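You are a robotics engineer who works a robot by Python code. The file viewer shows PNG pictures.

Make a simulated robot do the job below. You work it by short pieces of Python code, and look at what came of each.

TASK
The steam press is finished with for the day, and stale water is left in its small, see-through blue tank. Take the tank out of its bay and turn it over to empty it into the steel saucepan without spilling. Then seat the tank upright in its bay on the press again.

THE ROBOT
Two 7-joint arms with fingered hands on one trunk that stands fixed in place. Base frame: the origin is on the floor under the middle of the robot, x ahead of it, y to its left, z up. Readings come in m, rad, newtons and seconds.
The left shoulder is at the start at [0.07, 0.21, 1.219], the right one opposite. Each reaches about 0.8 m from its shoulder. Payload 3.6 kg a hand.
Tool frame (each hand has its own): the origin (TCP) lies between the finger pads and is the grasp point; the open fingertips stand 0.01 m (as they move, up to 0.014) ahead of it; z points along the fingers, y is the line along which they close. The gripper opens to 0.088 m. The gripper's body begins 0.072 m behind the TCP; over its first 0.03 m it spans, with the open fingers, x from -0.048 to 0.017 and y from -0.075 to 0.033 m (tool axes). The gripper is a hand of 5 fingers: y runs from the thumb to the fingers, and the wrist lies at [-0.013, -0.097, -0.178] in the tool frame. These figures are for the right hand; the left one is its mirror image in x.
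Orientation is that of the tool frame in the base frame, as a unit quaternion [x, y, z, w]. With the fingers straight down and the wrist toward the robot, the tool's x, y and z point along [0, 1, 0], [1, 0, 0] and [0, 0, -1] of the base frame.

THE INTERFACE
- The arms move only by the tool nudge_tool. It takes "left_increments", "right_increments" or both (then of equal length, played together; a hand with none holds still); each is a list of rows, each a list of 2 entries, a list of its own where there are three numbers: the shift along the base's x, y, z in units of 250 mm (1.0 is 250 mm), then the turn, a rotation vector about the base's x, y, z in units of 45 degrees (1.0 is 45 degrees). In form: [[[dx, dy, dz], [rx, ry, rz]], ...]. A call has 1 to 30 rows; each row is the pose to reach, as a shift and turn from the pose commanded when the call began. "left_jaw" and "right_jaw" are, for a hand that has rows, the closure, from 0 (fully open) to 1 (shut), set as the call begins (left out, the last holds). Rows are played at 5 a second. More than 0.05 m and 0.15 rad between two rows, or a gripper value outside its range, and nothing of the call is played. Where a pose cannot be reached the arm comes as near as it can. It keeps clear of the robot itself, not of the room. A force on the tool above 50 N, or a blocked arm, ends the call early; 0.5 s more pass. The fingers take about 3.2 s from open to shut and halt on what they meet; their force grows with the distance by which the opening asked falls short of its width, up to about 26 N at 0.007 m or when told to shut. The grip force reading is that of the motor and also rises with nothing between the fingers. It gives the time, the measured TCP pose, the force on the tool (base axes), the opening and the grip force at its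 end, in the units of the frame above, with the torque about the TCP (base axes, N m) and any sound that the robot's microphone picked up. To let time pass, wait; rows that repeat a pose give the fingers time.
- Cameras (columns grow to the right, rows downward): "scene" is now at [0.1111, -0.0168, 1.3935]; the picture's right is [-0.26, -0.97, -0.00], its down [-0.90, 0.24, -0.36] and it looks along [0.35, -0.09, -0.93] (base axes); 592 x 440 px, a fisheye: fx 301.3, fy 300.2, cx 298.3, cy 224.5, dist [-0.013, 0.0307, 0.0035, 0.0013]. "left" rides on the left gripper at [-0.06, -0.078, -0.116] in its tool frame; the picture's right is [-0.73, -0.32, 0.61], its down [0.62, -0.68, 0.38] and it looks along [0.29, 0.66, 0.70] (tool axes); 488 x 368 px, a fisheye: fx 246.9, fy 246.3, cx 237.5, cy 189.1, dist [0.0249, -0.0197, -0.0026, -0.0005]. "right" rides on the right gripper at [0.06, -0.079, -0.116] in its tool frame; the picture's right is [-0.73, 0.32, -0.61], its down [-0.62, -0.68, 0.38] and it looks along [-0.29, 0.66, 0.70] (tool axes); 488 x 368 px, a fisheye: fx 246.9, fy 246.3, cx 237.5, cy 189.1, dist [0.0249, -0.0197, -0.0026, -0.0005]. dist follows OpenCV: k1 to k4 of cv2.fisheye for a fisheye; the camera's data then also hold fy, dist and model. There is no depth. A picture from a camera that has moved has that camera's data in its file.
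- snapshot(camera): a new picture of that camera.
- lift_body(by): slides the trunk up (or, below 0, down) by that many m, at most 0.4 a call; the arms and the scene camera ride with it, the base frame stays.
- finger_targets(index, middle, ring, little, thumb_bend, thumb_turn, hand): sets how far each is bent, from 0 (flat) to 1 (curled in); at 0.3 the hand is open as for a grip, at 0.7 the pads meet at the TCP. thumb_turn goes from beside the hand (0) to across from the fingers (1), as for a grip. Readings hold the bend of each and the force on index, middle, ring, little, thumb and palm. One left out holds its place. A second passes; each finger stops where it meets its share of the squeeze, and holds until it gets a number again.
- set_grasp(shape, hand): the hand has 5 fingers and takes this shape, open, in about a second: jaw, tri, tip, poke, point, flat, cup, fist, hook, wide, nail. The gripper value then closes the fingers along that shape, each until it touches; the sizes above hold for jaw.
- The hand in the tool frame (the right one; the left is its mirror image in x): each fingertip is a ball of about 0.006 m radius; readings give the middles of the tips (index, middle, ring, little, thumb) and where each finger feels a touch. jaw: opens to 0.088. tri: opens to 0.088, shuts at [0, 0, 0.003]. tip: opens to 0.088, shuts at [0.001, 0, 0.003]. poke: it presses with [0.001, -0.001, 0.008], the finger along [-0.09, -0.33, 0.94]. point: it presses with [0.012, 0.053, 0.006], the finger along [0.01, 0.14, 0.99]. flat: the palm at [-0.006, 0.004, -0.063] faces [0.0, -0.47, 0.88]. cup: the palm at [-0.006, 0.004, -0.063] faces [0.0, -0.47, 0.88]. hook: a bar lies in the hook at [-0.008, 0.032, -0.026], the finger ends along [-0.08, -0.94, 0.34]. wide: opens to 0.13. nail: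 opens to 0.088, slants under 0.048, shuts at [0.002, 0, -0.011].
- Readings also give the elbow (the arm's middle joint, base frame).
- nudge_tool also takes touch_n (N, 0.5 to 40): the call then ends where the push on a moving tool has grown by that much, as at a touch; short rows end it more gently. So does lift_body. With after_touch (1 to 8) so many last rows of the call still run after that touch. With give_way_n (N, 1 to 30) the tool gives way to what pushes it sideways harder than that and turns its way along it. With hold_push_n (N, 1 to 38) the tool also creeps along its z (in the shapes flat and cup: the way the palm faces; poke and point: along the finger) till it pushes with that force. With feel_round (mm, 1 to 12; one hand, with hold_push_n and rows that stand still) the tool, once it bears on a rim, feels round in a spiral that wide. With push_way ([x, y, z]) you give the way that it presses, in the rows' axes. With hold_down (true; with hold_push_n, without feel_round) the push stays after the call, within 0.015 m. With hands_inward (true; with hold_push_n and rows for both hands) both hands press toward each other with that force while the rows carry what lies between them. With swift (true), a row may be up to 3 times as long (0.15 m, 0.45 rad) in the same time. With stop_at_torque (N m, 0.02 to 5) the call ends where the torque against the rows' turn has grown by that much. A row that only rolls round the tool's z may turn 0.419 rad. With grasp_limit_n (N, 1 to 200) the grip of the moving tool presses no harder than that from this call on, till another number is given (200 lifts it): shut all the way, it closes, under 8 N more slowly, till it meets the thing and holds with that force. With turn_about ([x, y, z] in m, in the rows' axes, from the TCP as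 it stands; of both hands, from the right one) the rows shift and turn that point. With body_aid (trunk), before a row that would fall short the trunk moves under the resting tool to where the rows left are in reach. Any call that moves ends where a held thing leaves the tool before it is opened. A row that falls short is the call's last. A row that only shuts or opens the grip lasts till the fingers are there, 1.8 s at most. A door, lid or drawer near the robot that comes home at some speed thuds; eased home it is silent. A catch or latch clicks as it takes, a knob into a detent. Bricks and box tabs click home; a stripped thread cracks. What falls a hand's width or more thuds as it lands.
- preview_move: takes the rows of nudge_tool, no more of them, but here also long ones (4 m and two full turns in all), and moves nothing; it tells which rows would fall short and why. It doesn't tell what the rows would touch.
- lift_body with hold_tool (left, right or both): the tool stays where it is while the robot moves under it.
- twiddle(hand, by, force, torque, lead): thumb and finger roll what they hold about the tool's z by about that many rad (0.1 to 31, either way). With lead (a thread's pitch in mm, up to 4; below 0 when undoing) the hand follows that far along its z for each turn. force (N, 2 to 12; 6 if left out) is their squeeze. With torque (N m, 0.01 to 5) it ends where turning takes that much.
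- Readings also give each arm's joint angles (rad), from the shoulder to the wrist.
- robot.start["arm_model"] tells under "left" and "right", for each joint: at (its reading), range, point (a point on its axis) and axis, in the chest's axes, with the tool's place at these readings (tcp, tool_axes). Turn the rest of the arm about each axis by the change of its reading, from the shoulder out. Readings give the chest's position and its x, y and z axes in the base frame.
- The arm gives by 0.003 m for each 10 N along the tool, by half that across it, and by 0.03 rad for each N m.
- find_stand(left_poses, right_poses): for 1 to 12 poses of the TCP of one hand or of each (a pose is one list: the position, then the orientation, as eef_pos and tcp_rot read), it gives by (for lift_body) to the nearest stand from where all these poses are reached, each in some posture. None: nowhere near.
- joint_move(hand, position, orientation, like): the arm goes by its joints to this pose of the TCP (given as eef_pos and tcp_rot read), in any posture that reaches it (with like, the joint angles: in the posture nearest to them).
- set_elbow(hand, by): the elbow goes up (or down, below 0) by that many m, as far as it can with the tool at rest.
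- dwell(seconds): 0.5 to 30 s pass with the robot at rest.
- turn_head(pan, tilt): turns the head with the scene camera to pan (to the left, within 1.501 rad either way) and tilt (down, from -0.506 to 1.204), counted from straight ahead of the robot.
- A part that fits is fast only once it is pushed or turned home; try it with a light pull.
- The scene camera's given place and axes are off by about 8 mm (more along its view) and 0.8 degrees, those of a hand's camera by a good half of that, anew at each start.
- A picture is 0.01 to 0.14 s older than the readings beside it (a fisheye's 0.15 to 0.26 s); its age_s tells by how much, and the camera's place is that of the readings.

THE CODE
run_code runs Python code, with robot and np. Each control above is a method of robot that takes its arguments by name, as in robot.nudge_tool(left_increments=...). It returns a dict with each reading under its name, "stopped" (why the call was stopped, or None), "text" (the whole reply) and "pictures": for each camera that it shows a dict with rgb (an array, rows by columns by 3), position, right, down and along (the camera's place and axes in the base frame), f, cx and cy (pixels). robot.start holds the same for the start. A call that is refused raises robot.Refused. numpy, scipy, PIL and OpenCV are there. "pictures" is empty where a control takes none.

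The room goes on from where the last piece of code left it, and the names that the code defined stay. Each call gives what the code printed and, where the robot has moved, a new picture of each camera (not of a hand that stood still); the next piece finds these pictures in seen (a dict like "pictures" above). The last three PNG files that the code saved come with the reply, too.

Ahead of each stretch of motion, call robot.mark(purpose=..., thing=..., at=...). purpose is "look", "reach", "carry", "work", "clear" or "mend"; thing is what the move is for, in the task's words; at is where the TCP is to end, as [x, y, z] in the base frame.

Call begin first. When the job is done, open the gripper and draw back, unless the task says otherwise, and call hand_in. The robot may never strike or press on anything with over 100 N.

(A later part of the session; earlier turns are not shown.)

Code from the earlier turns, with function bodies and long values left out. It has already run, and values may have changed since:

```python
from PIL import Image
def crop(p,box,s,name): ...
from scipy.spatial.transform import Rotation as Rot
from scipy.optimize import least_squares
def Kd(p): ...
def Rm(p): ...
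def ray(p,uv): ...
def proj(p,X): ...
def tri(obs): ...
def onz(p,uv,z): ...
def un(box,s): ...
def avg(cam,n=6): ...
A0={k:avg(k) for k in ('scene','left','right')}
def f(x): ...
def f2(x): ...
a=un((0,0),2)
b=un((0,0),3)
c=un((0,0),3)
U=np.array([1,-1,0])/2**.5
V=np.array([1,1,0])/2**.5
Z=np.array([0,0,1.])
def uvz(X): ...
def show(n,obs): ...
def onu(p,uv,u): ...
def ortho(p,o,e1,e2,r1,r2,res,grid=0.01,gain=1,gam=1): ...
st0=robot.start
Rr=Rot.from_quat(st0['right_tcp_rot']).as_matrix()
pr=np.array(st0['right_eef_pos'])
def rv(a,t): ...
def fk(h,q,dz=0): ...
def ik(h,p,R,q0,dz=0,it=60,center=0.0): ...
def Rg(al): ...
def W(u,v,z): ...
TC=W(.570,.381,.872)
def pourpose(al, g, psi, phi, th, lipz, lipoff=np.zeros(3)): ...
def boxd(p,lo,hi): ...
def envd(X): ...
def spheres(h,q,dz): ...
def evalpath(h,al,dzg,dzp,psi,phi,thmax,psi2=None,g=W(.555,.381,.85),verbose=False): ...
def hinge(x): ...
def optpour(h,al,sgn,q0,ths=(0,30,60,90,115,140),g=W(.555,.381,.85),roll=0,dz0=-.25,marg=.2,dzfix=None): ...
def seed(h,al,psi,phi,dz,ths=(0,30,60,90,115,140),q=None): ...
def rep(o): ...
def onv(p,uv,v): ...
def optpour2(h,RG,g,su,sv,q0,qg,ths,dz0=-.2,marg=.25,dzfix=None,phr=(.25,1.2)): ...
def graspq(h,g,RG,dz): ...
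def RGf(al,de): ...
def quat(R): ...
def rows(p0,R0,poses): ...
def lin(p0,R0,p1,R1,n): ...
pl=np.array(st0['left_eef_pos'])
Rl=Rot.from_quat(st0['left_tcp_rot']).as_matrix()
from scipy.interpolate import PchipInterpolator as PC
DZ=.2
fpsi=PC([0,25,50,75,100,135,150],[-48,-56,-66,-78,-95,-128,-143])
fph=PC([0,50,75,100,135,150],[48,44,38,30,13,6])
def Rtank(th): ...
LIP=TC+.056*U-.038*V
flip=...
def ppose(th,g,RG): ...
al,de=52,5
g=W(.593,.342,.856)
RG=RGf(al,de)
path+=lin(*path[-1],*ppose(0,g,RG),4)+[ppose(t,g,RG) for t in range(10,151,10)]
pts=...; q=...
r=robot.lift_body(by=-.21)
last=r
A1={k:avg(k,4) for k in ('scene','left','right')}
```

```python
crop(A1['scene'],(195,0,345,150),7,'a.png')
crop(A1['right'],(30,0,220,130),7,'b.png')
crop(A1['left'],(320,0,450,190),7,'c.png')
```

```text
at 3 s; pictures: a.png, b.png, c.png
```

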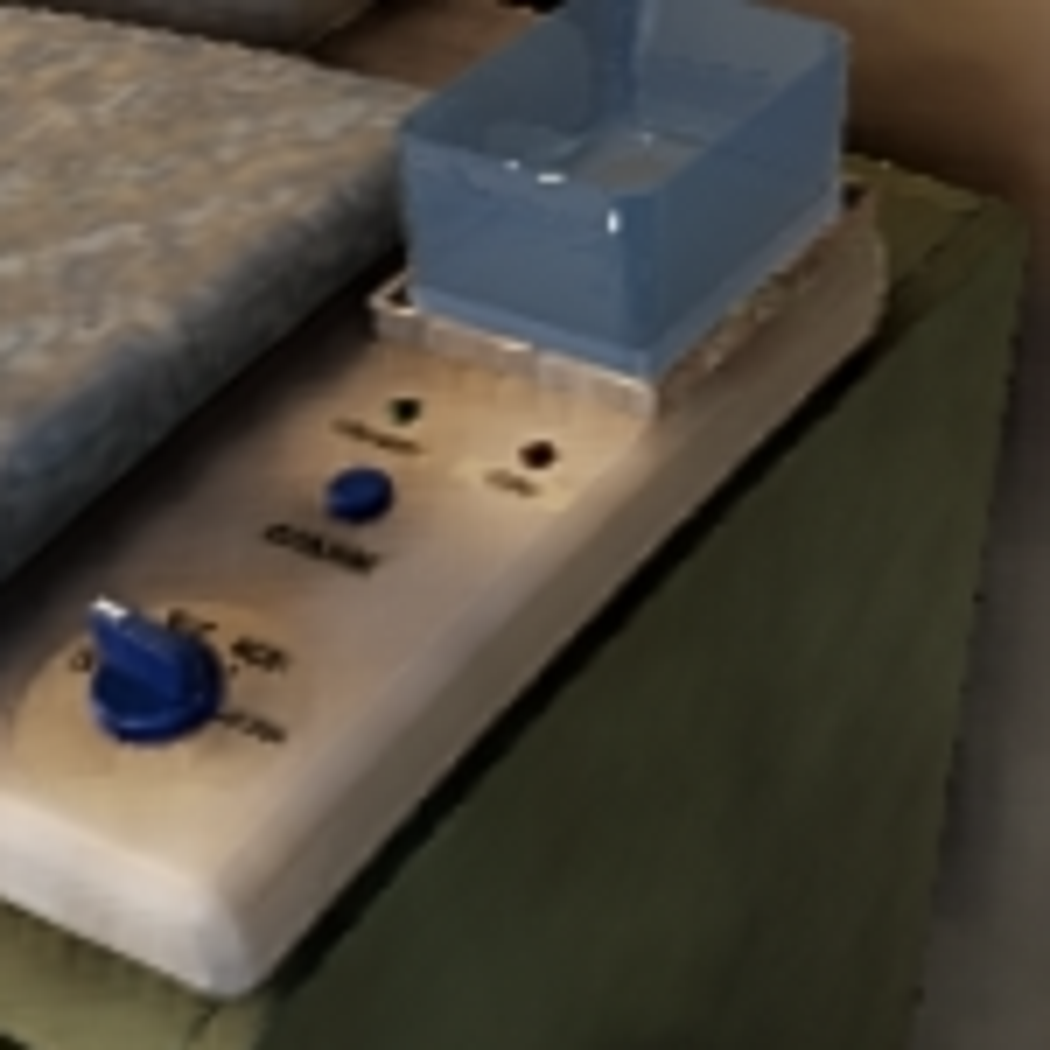

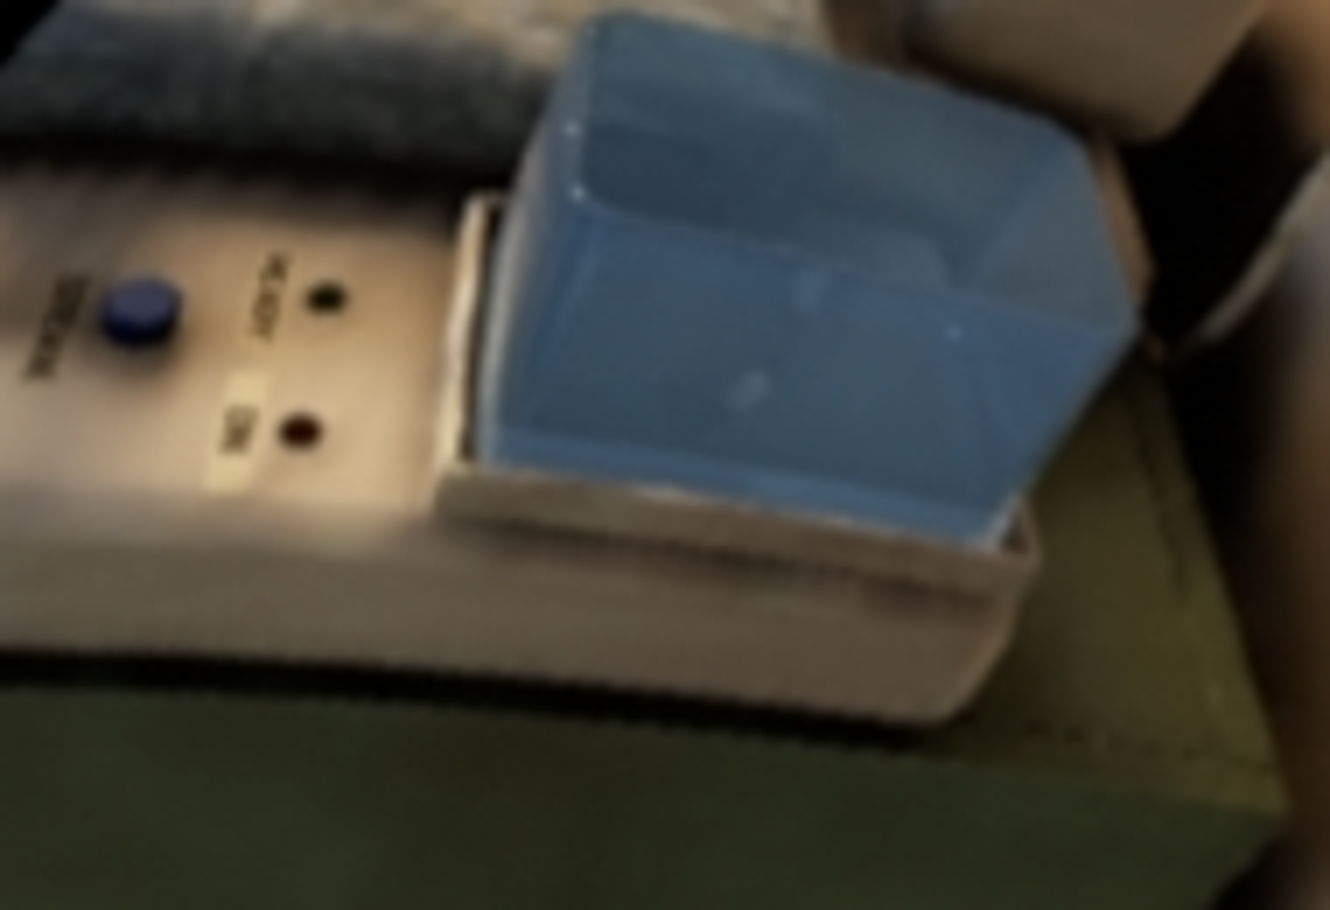

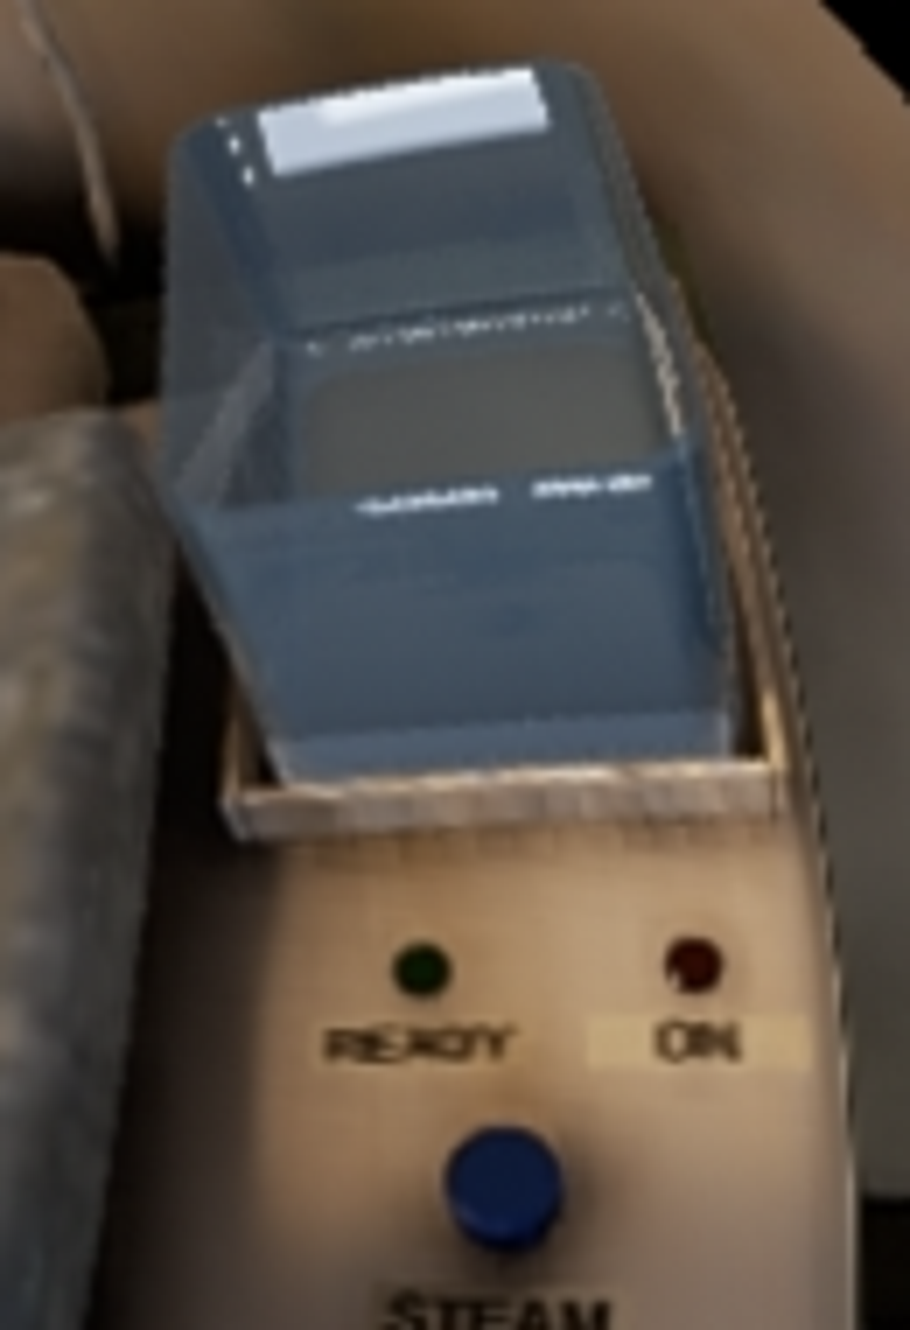

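```python
a1=un((195,0),7);b1=un((30,0),7);c1=un((320,0),7)
OBS=[]
for k in ('ready','on','steam','bayFR','bayFL','bayBR'):
    for cam,uv in zip(('scene','right','left'),pts[k] if isinstance(pts,dict) else ()): pass
a0=un((210,40),6);b0=un((40,60),7);c0=un((340,85),7)
D0={'ready':(a0(308,510),b0(151,447),c0(387,824)),'on':(a0(400,550),b0(144,577),c0(551,833)),'steam':(a0(283,583),b0(22,481),c0(426,975)),
'bayFR':(a0(470,500),b0(245,615),c0(622,708)),'bayFL':(a0(282,420),b0(250,343),c0(279,705)),'bayBR':(a0(630,318),b0(668,615),c0(605,288))}
D1={'ready':(a1(405,409),b1(326,298),c1(422,969)),'on':(a1(538,454),b1(300,430),c1(693,965)),'steam':(a1(359,494),b1(141,312),c1(504,1188)),
'bayFR':(a1(652,388),b1(445,470),c1(778,766)),'bayFL':(a1(374,300),b1(476,200),c1(228,800)),'bayBR':(a1(868,185),b1(1036,555),None)}
for A,D in ((A0,D0),(A1,D1)):
    for k,v in D.items():
        for cam,uv in zip(('scene','right','left'),v):
            if uv is not None: OBS.append((k,cam,A[cam],uv,.25 if k[0]!='b' else .6))
OBS+=[('cab','scene',A0['scene'],a(668,177),.7),('cab','right',A0['right'],b(507,497),.7),('cab','left',A0['left'],c(1283,314),.7),('cab','scene',A1['scene'],a1(1030,208),.7),('cab','right',A1['right'],b1(1292,812),.7)]
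KN=[('scene',A0['scene'],un((405,0),10)(543,615),pr+Rr@np.array(st0['right_fingertips'][4]),1.),('scene',A0['scene'],un((100,0),8)(456,503),pl+Rl@np.array(st0['left_fingertips'][4]),1.),
    ('scene',A0['scene'],un((405,0),10)(195,245),pr+Rr@np.array(st0['right_fingertips'][0]),1.),('scene',A0['scene'],un((100,0),8)(504,228),pl+Rl@np.array(st0['left_fingertips'][0]),1.)]
CAMS=('scene','right','left')
def corr(p,e):
    q=dict(p);R=Rm(p);q['position']=np.array(p['position'])+R@e[:3];R2=R@Rot.from_rotvec(e[3:]).as_matrix()
    q['right'],q['down'],q['along']=R2.T;return q
def BA():
    names=sorted({o[0] for o in OBS});X0=[tri([(o[2],o[3]) for o in OBS if o[0]==n])[0] for n in names]
    sg=np.array([[.005,.005,.008]+[.009]*3,[.003,.003,.004]+[.005]*3,[.003,.003,.004]+[.005]*3]).ravel()
    def f(x):
        E=dict(zip(CAMS,x[:18].reshape(3,6)));X=dict(zip(names,x[18:].reshape(-1,3)))
        return np.concatenate([(proj(corr(p,E[cm]),X[k])[0]-uv)/s for k,cm,p,uv,s in OBS]+[(proj(corr(p,E[cm]),Xk)[0]-uv)/s for cm,p,uv,Xk,s in KN]+[x[:18]/sg])
    r=least_squares(f,np.r_[np.zeros(18),np.ravel(X0)],x_scale=.01)
    E=dict(zip(CAMS,r.x[:18].reshape(3,6)));X=dict(zip(names,r.x[18:].reshape(-1,3)))
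    print('rms',np.sqrt(np.mean(r.fun**2)),E)
    for k in names: print(k,uvz(X[k]))
    return E,X
E,XP=BA()
for nm,z in (('a',.872),('b',.812)):
    Image.fromarray(np.vstack([np.hstack([ortho(corr(A[k],E[k]),Z*z,-V,U,(-.46,-.30),(.48,.66),.0003) for k in ('scene','left','right')]) for A in (A0,A1)])).save(nm+'.png')
Image.fromarray(np.vstack([np.hstack([ortho(corr(A[k],E[k]),Z*.5235,np.array([0,-1,0]),np.array([1,0,0]),(.12,.38),(.27,.53),.0005) for k in ('scene','right')]) for A in (A0,A1)])).save('c.png')
```

```text
rms 0.6736344910268274 {'scene': array([ 0.0042,  0.0001,  0.0103,  0.0039,  0.0095, -0.0126]), 'right': array([ 0.0014,  0.0019,  0.0007, -0.0011,  0.0048, -0.0016]), 'left': array([-0.0008, -0.0079, -0.0071, -0.0056,  0.01  ,  0.0055])}
bayBR [0.6369 0.3259 0.8182]
bayFL [0.5081 0.4217 0.8149]
bayFR [0.5089 0.3259 0.8148]
cab [0.7404 0.3126 0.7623]
on [0.4786 0.3436 0.8047]
ready [0.4788 0.3891 0.8044]
steam [0.4384 0.374  0.8075]
at 3 s; pictures: a.png, b.png, c.png
```

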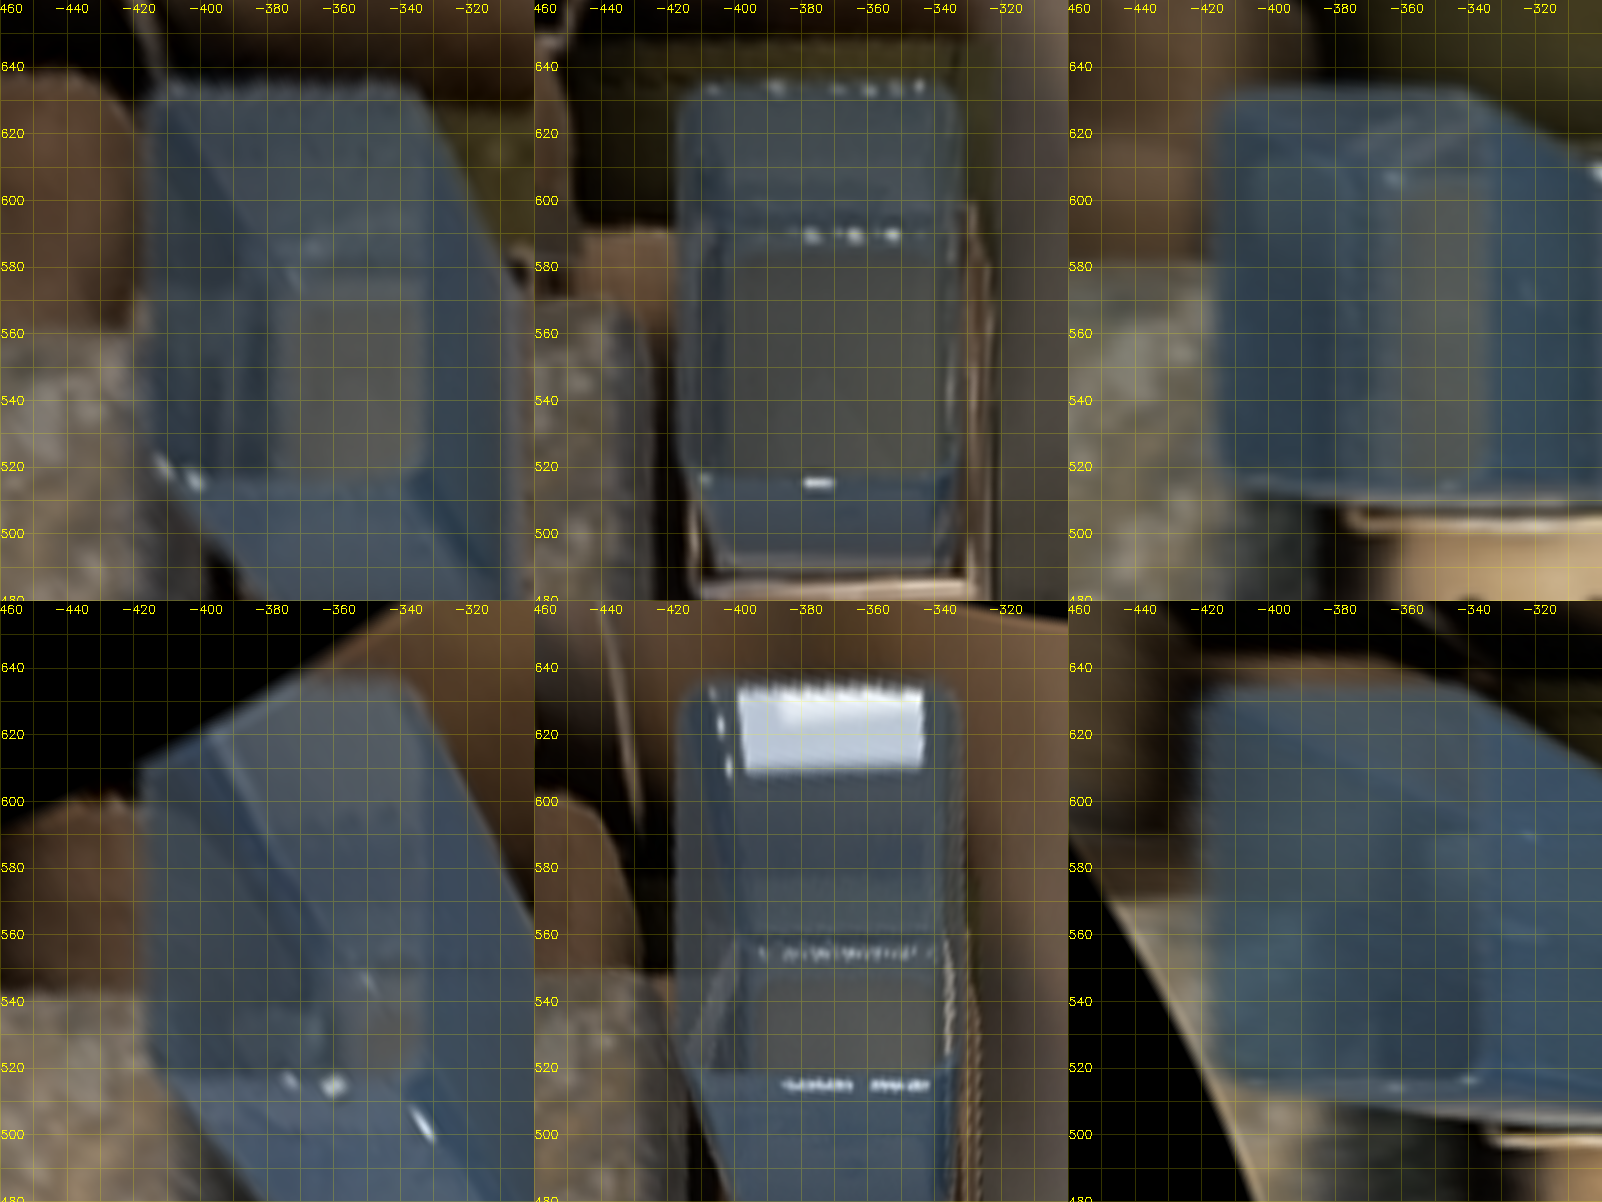

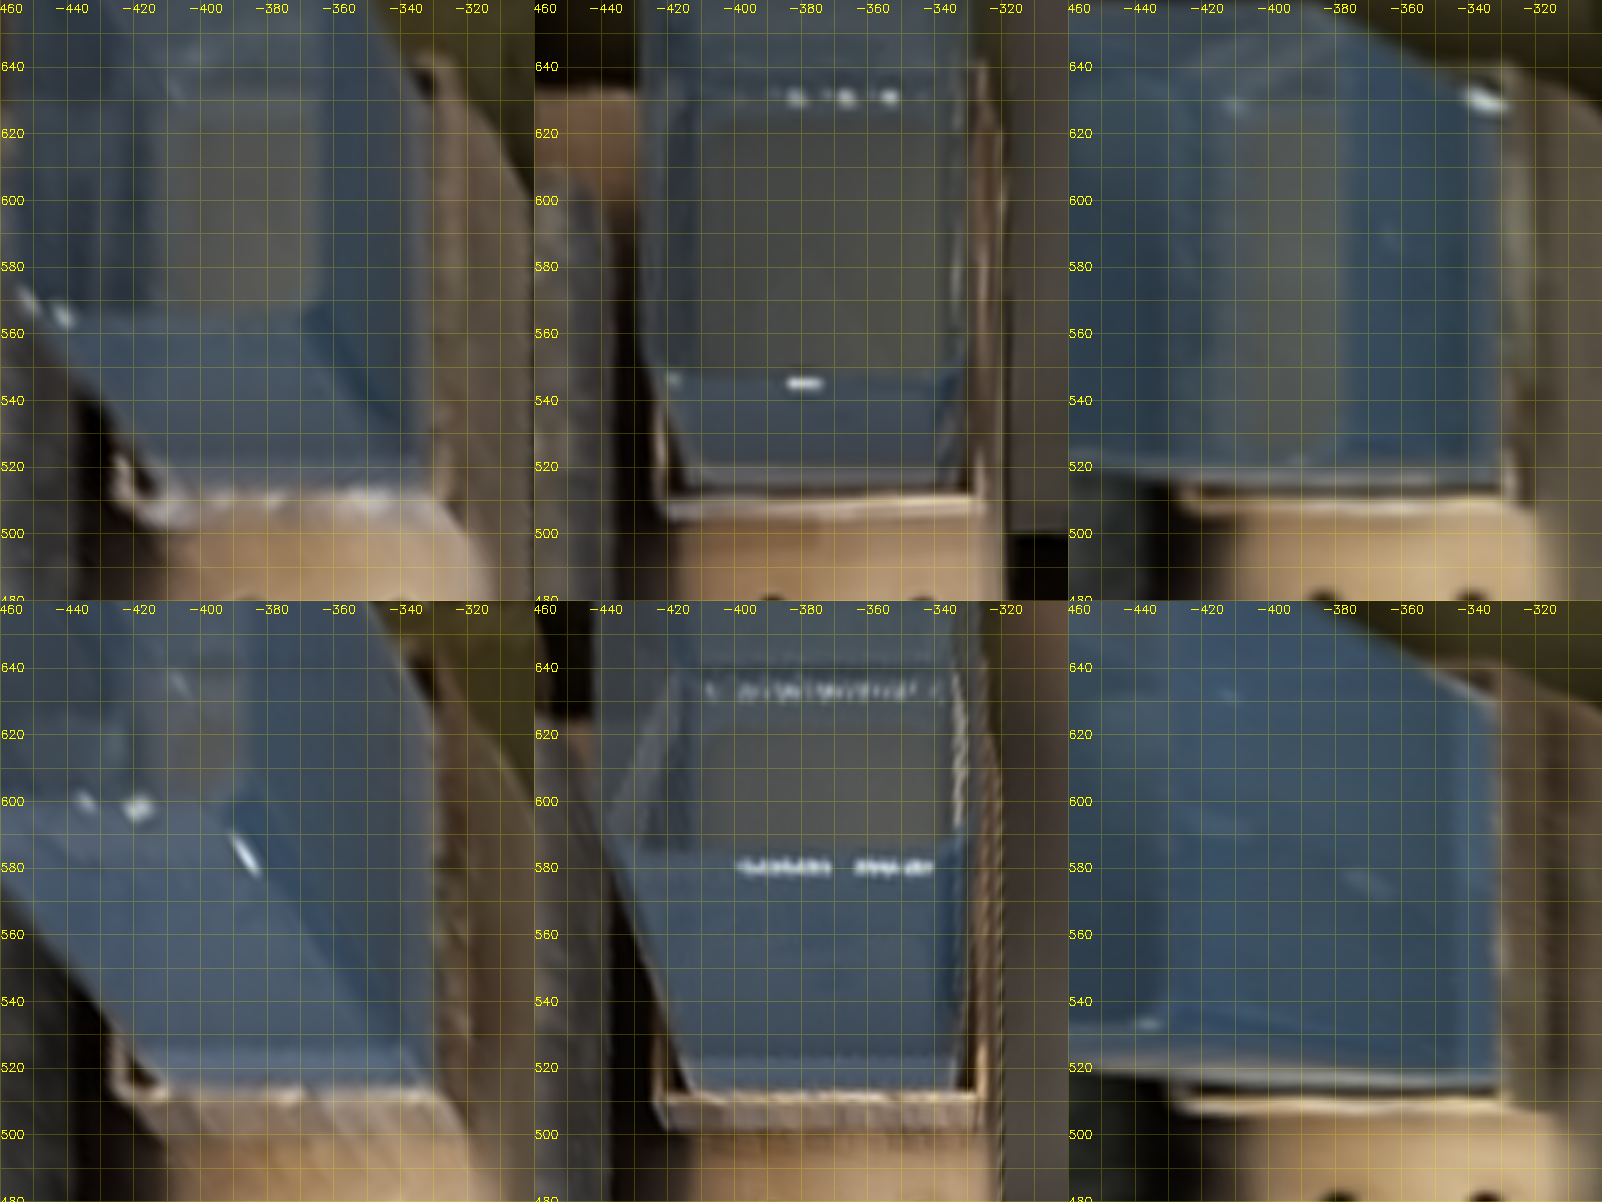

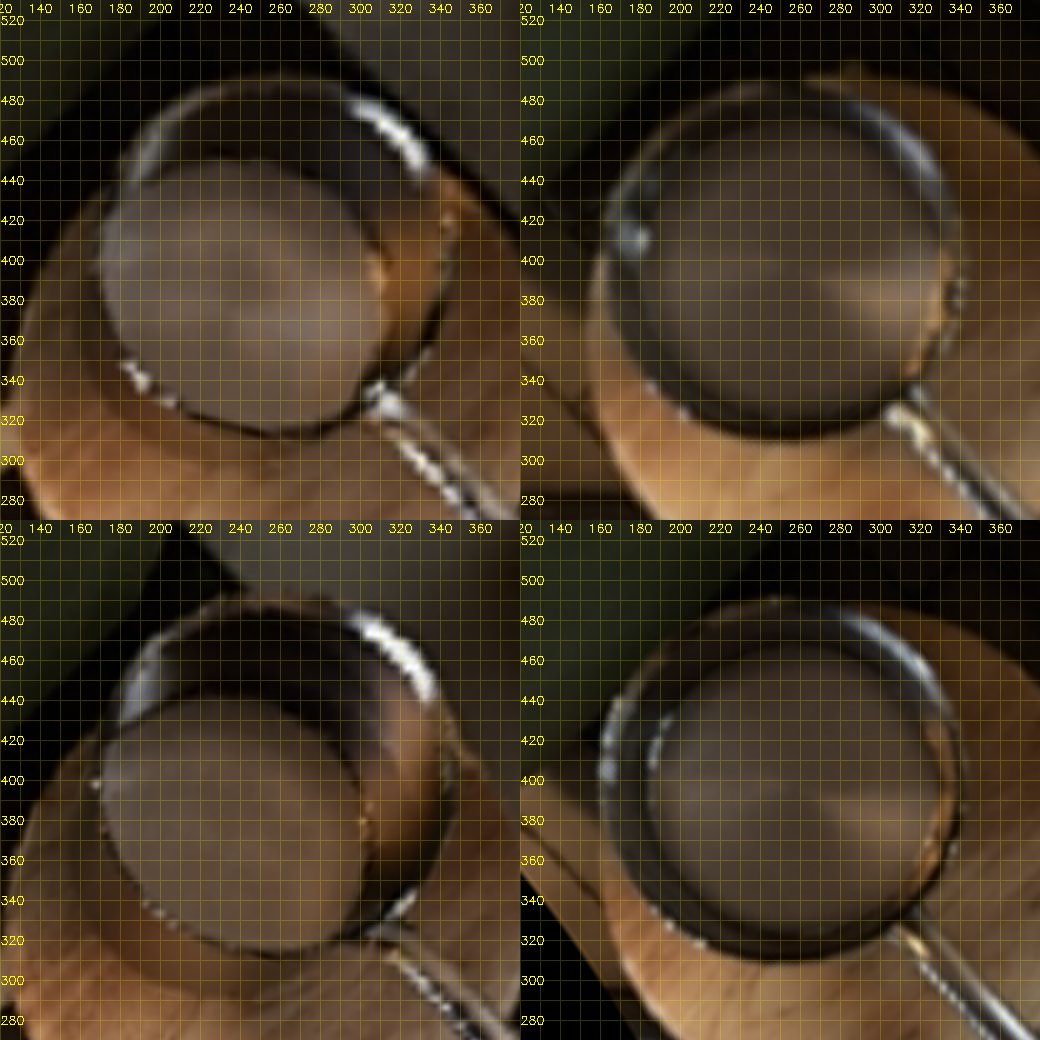

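```python
TC=W(.5745,.3745,.873);PAN=np.array([.399,-.252,.53])
def pose(r,h='left'): return np.array(r[h+'_eef_pos']),Rot.from_quat(r[h+'_tcp_rot']).as_matrix()
def ease(n): s=np.arange(1,n+1)/n;return s*s*(3-2*s)
def brief(r):
    print('stopped',r['stopped'],'t',r['t'])
    for k in r:
        if k.startswith('left_') or 'sound' in k or k=='chest position': print(k,r[k])
    print('uvz',uvz(r['left_eef_pos']))
def steps(p0,R0,path):
    ps=[(p0,R0)]+list(path)
    return max(np.linalg.norm(b_[0]-a_[0]) for a_,b_ in zip(ps,ps[1:])),max(Rot.from_matrix(b_[1]@a_[1].T).magnitude() for a_,b_ in zip(ps,ps[1:]))
def prev(path,c0=None):
    c0=c0 or cmd
    t=robot.preview_move(left_increments=rows(*c0,path));print(len(path),np.round(steps(*c0,path),3),t['text'].split('left fingertips')[0]);return t.get('every row is in reach') is not None
def play(path,**kw):
    global cmd,last
    r=robot.nudge_tool(left_increments=rows(*cmd,path),**kw);last=r
    cmd=path[-1] if r['stopped'] is None else pose(r)
    brief(r);p,R=pose(r);print('err mm',1000*uvz(p-path[-1][0]),'deg',np.degrees(uvz(Rot.from_matrix(R@path[-1][1].T).as_rotvec())))
    return r
def bez(Pc,s):
    Pc=[np.asarray(p,float) for p in Pc]
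    while len(Pc)>1: Pc=[(1-s)*a_+s*b_ for a_,b_ in zip(Pc,Pc[1:])]
    return Pc[0]
def slerp(R0,R1,s): return Rot.from_rotvec(s*Rot.from_matrix(R1@R0.T).as_rotvec()).as_matrix()@R0
cmd=pose(last);RG=RGf(52,5);g=W(.595,.334,.857);pre=W(.590,.334,.910)
path=[(bez([cmd[0],W(.45,.345,.935),W(.575,.334,.945),pre],s),slerp(cmd[1],RG,s)) for s in ease(14)]
ok=prev(path+[(g,RG)])
if ok:
    robot.mark(purpose='reach',thing='blue tank',at=[float(x) for x in g])
    r=play(path,left_jaw=.55)
    A2={k:avg(k,4) for k in CAMS}
    crop(A2['left'],(100,60,400,368),4,'a.png');crop(A2['right'],(30,0,250,130),6,'b.png');crop(A2['scene'],(195,0,375,130),6,'c.png')
```

```text
15 [0.053 0.111] every row is in reach

stopped None t 7.2
left_eef_pos [0.6525, -0.1781, 0.9084]
left_tcp_rot [0.348, 0.878, -0.087, 0.317]
left_contact_force [-0.8, -0.6, -0.8]
left_moment [0.01, 0.01, 0.03]
left_width 0.0391
left_grasp_force 0.1
left_shape jaw
left_bend [0.52, 0.53, 0.52, 0.52, 0.53, 1.0]
left_finger forces [0.0, 0.0, 0.1, 0.0, 0.0, 0.1]
left_fingertips [[-0.0044, 0.0263, 0.0042], [0.0087, 0.0256, 0.0033], [0.0233, 0.0258, 0.0005], [0.0356, 0.028, -0.0106], [-0.0002, -0.026, 0.0028]]
left_joint angles [1.719, -0.342, -1.726, 0.833, 0.867, -1.349, 2.347]
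left_elbow [0.3463, 0.0771, 1.0442]
chest position [0.0026, -0.0019, 1.009]
uvz [0.5873 0.3355 0.9084]
err mm [-2.6771  1.4515 -1.6   ] deg [-0.0414 -0.1102  0.0155]
at 7 s; pictures: scene, left, a.png, b.png, c.png
```

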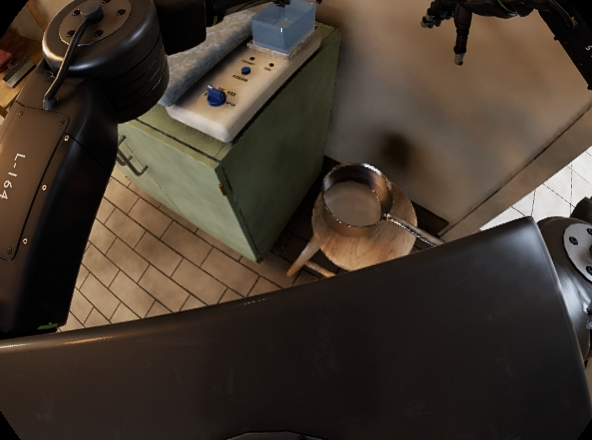

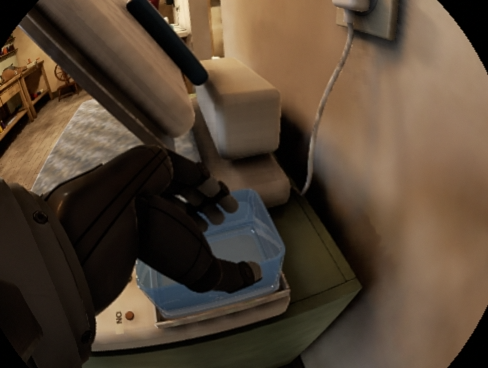

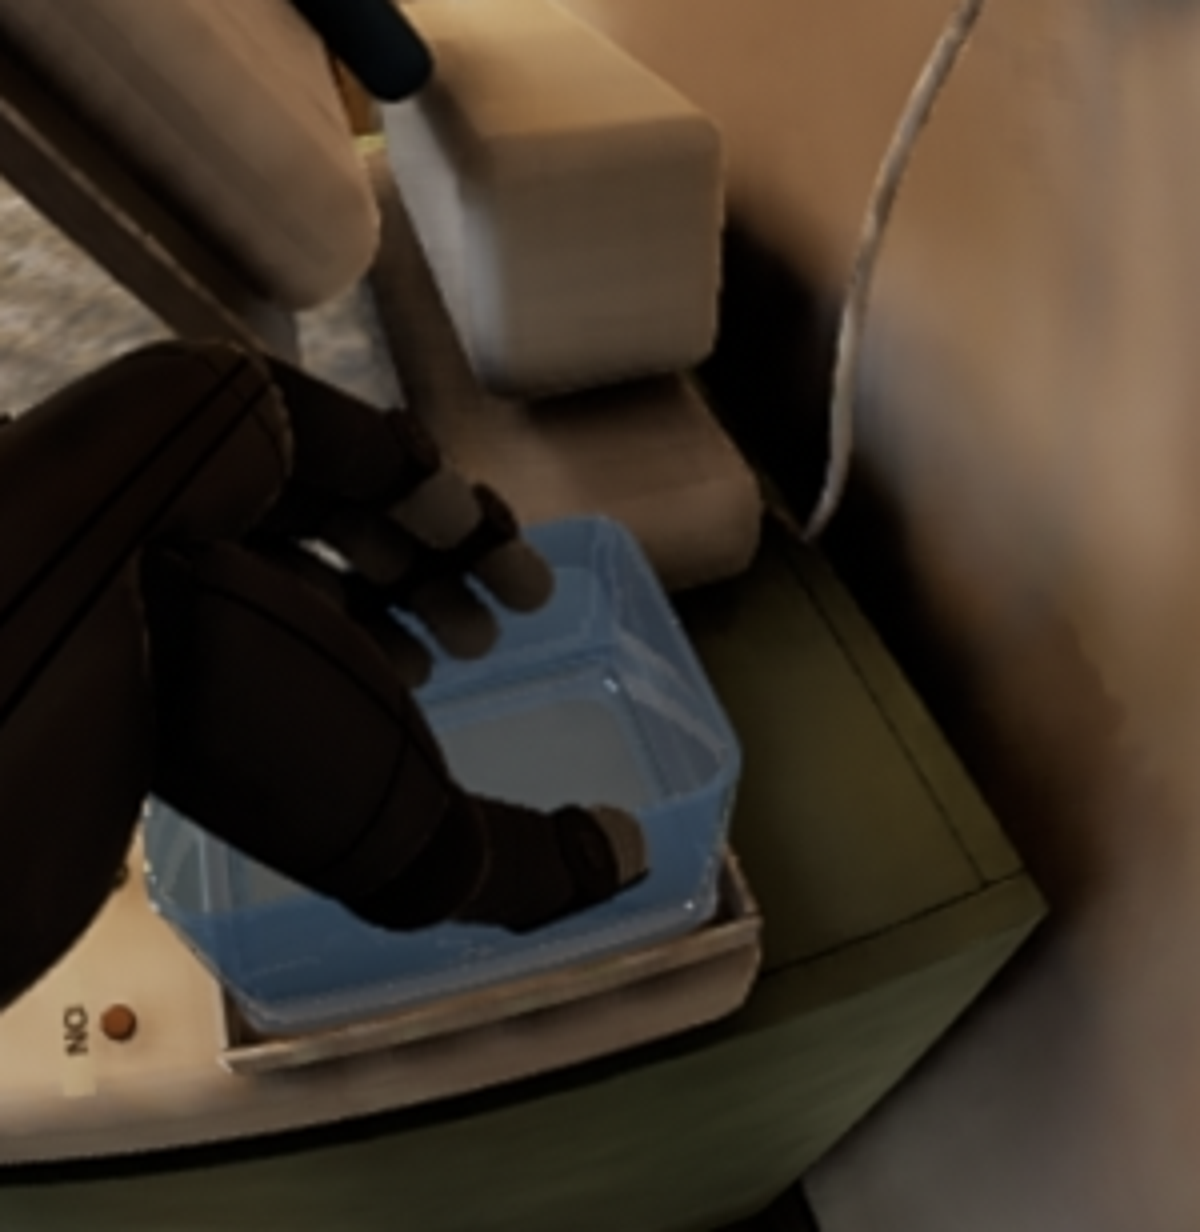

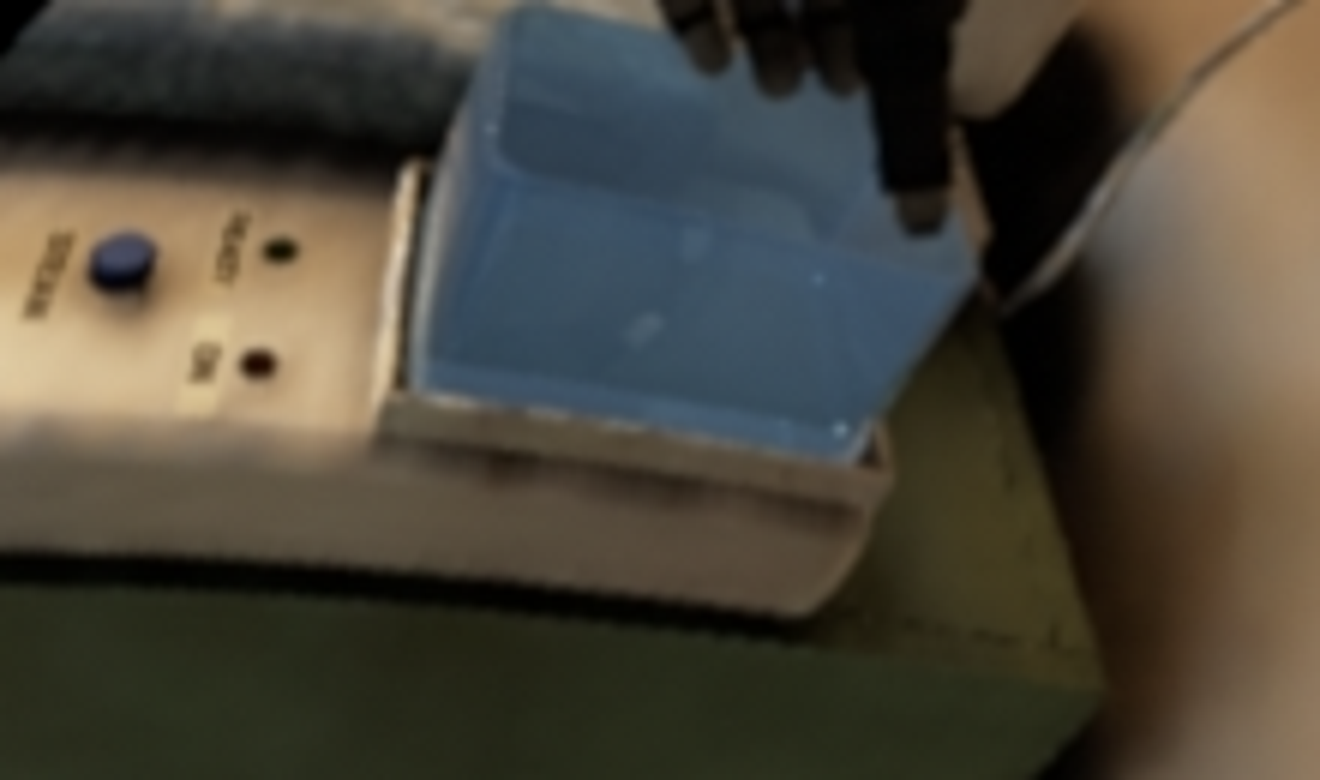

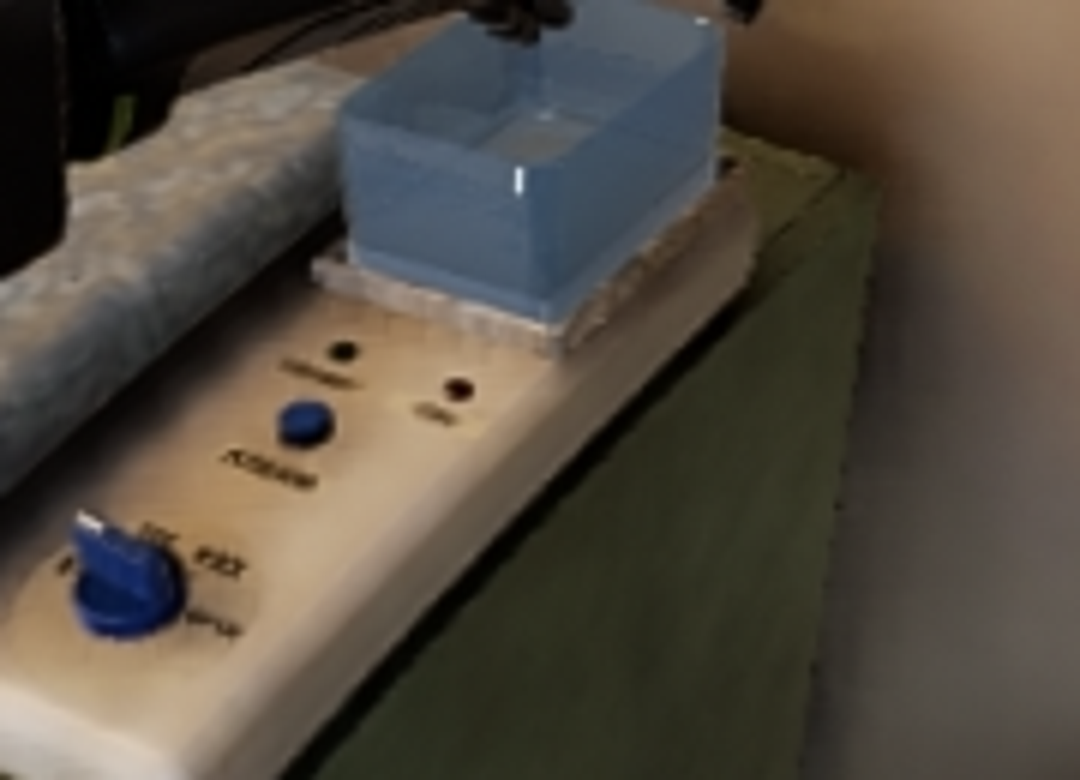

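```python
c2=un((100,60),4);b2=un((30,0),6);a2=un((195,0),6)
def tips(r):
    p,R=pose(r);return p+np.array(r['left_fingertips'])@R.T
T=tips(last)
OBS+=[('on','left',A2['left'],c2(119,1022),.4),('bayFR','left',A2['left'],c2(226,1056),.8),('bayBR','left',A2['left'],c2(756,920),.8),('cab','left',A2['left'],c2(1048,908),.8)]
KN+=[('right',A2['right'],b2(921,208),T[4],1.),('right',A2['right'],b2(779,75),T[2],1.),('right',A2['right'],b2(843,74),T[1],1.),('right',A2['right'],b2(708,52),T[3],1.),('scene',A2['scene'],a2(740,5),T[4],1.5)]
KN+=[('left',A2['left'],c2(520,580),T[0],2.),('left',A2['left'],c2(467,628),T[1],2.),('left',A2['left'],c2(402,660),T[2],2.),('left',A2['left'],c2(615,848),T[4],2.5)]
for cm,p,uv,X,s in KN: print(cm,(proj(corr(p,E[cm]),X)[0]-uv).round(1),(proj(p,X)[0]-uv).round(1))
E,XP=BA()
for cm,p,uv,X,s in KN: print(cm,(proj(corr(p,E[cm]),X)[0]-uv).round(1))
print(uvz(T))
Image.fromarray(np.vstack([np.hstack([ortho(corr(A[k],E[k]),Z*.873,-V,U,(-.46,-.30),(.48,.66),.0003) for k in ('scene','left','right')]) for A in (A0,A2)])).save('a.png')
```

```text
scene [-0.3 -1.3] [-0.3 -1. ]
scene [ 0.2 -0.7] [6.  3.1]
scene [1.2 0.5] [1.4 1.3]
scene [0.7 0.4] [5.1 4.3]
right [-2.9 -0.8] [-1.  1.]
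right [-3.3  1. ] [-1.6  2.7]
right [-2.6 -0. ] [-0.9  1.6]
right [-2.6  0.4] [-1.   2.1]
scene [-0.6  0.4] [0.8 2.4]
left [2.9 6.6] [ 4.  -2.4]
left [3.  5.5] [ 3.4 -2.9]
left [3.2 7.4] [ 2.8 -0.4]
left [0.7 5.7] [ 2.3 -1.2]
rms 0.8070904505607662 {'scene': array([ 0.0025, -0.0012,  0.0079, -0.0039,  0.0115, -0.0112]), 'right': array([-0.0017,  0.0034, -0.0048, -0.0054,  0.005 ,  0.0003]), 'left': array([ 0.0014, -0.0048, -0.0084, -0.0084,  0.0115,  0.0062])}
bayBR [0.6319 0.3222 0.8185]
bayFL [0.5027 0.4178 0.816 ]
bayFR [0.5033 0.3229 0.8161]
cab [0.7357 0.3088 0.762 ]
on [0.4731 0.3404 0.8066]
ready [0.4735 0.3855 0.806 ]
steam [0.4334 0.3705 0.8094]
scene [-0.4 -1.9]
scene [ 0.7 -1.4]
scene [ 1.2 -0.3]
scene [ 1.  -0.5]
right [ 0.2 -0.5]
right [-0.3  1.5]
right [0.3 0.4]
right [0.5 0.9]
scene [-0.5 -0.7]
left [-0.5  1.6]
left [-0.3  0.5]
left [0.1 2.5]
left [-3.3 -0.3]
[[0.5919 0.362  0.9096]
 [0.5811 0.3612 0.9022]
 [0.5679 0.3612 0.8954]
 [0.5513 0.3624 0.8966]
 [0.5906 0.3098 0.9046]]
at 7 s; pictures: a.png
```

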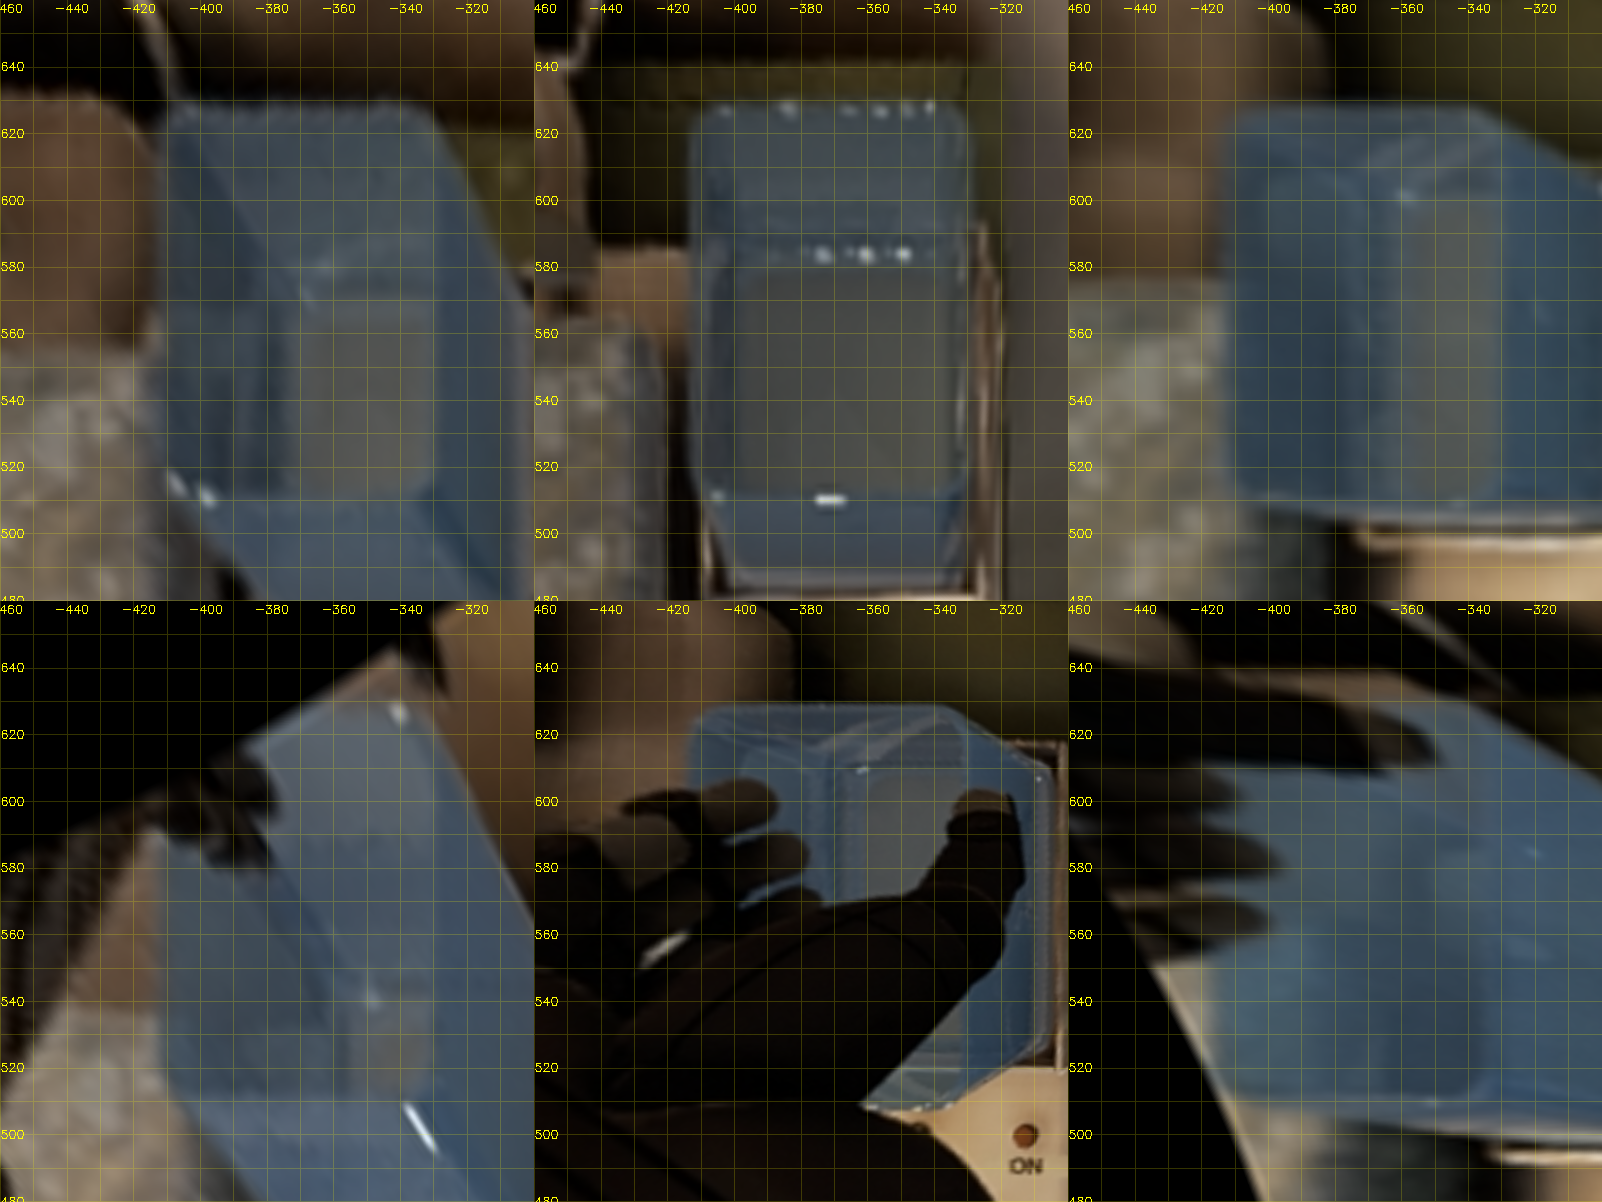

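```python
TC=W(.5685,.371,.874)
cmd=pose(last);g=W(.589,.331,.856)
path=[(bez([cmd[0],W(.589,.331,.885),g],s),RG) for s in ease(8)]
if prev(path):
    robot.mark(purpose='reach',thing='blue tank',at=[float(x) for x in g])
    r=play(path,left_jaw=.72,touch_n=4)
    A3={k:avg(k,4) for k in CAMS}
    def gam(p,g_=.6): q=dict(p);q['rgb']=255*(np.asarray(p['rgb'])/255)**g_;return q
    crop(gam(A3['left']),(60,100,340,368),4,'a.png');crop(gam(A3['right']),(30,0,250,130),6,'b.png');crop(gam(A3['scene']),(195,0,375,130),6,'c.png')
```

```text
8 [0.01  0.002] every row is in reach

stopped None t 10.1
left_eef_pos [0.6506, -0.1826, 0.8563]
left_tcp_rot [0.349, 0.878, -0.086, 0.317]
left_contact_force [-0.5, 0.7, -0.1]
left_moment [-0.01, 0.0, 0.03]
left_width 0.0226
left_grasp_force 0.1
left_shape jaw
left_bend [0.59, 0.59, 0.59, 0.59, 0.6, 1.0]
left_finger forces [0.0, 0.0, 0.0, 0.0, 0.1, 0.0]
left_fingertips [[-0.0056, 0.0177, 0.003], [0.0085, 0.0182, 0.004], [0.0228, 0.0188, 0.0009], [0.0362, 0.02, -0.0095], [0.0001, -0.0191, 0.0034]]
left_joint angles [1.59, -0.356, -1.721, 0.819, 0.738, -1.33, 2.391]
left_elbow [0.3453, 0.0756, 1.0103]
chest position [0.004, -0.0022, 1.0074]
uvz [0.5892 0.3309 0.8563]
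err mm [ 0.1614 -0.074   0.3   ] deg [ 0.0906 -0.0486 -0.0489]
at 10 s; pictures: scene, left, a.png, b.png, c.png
```

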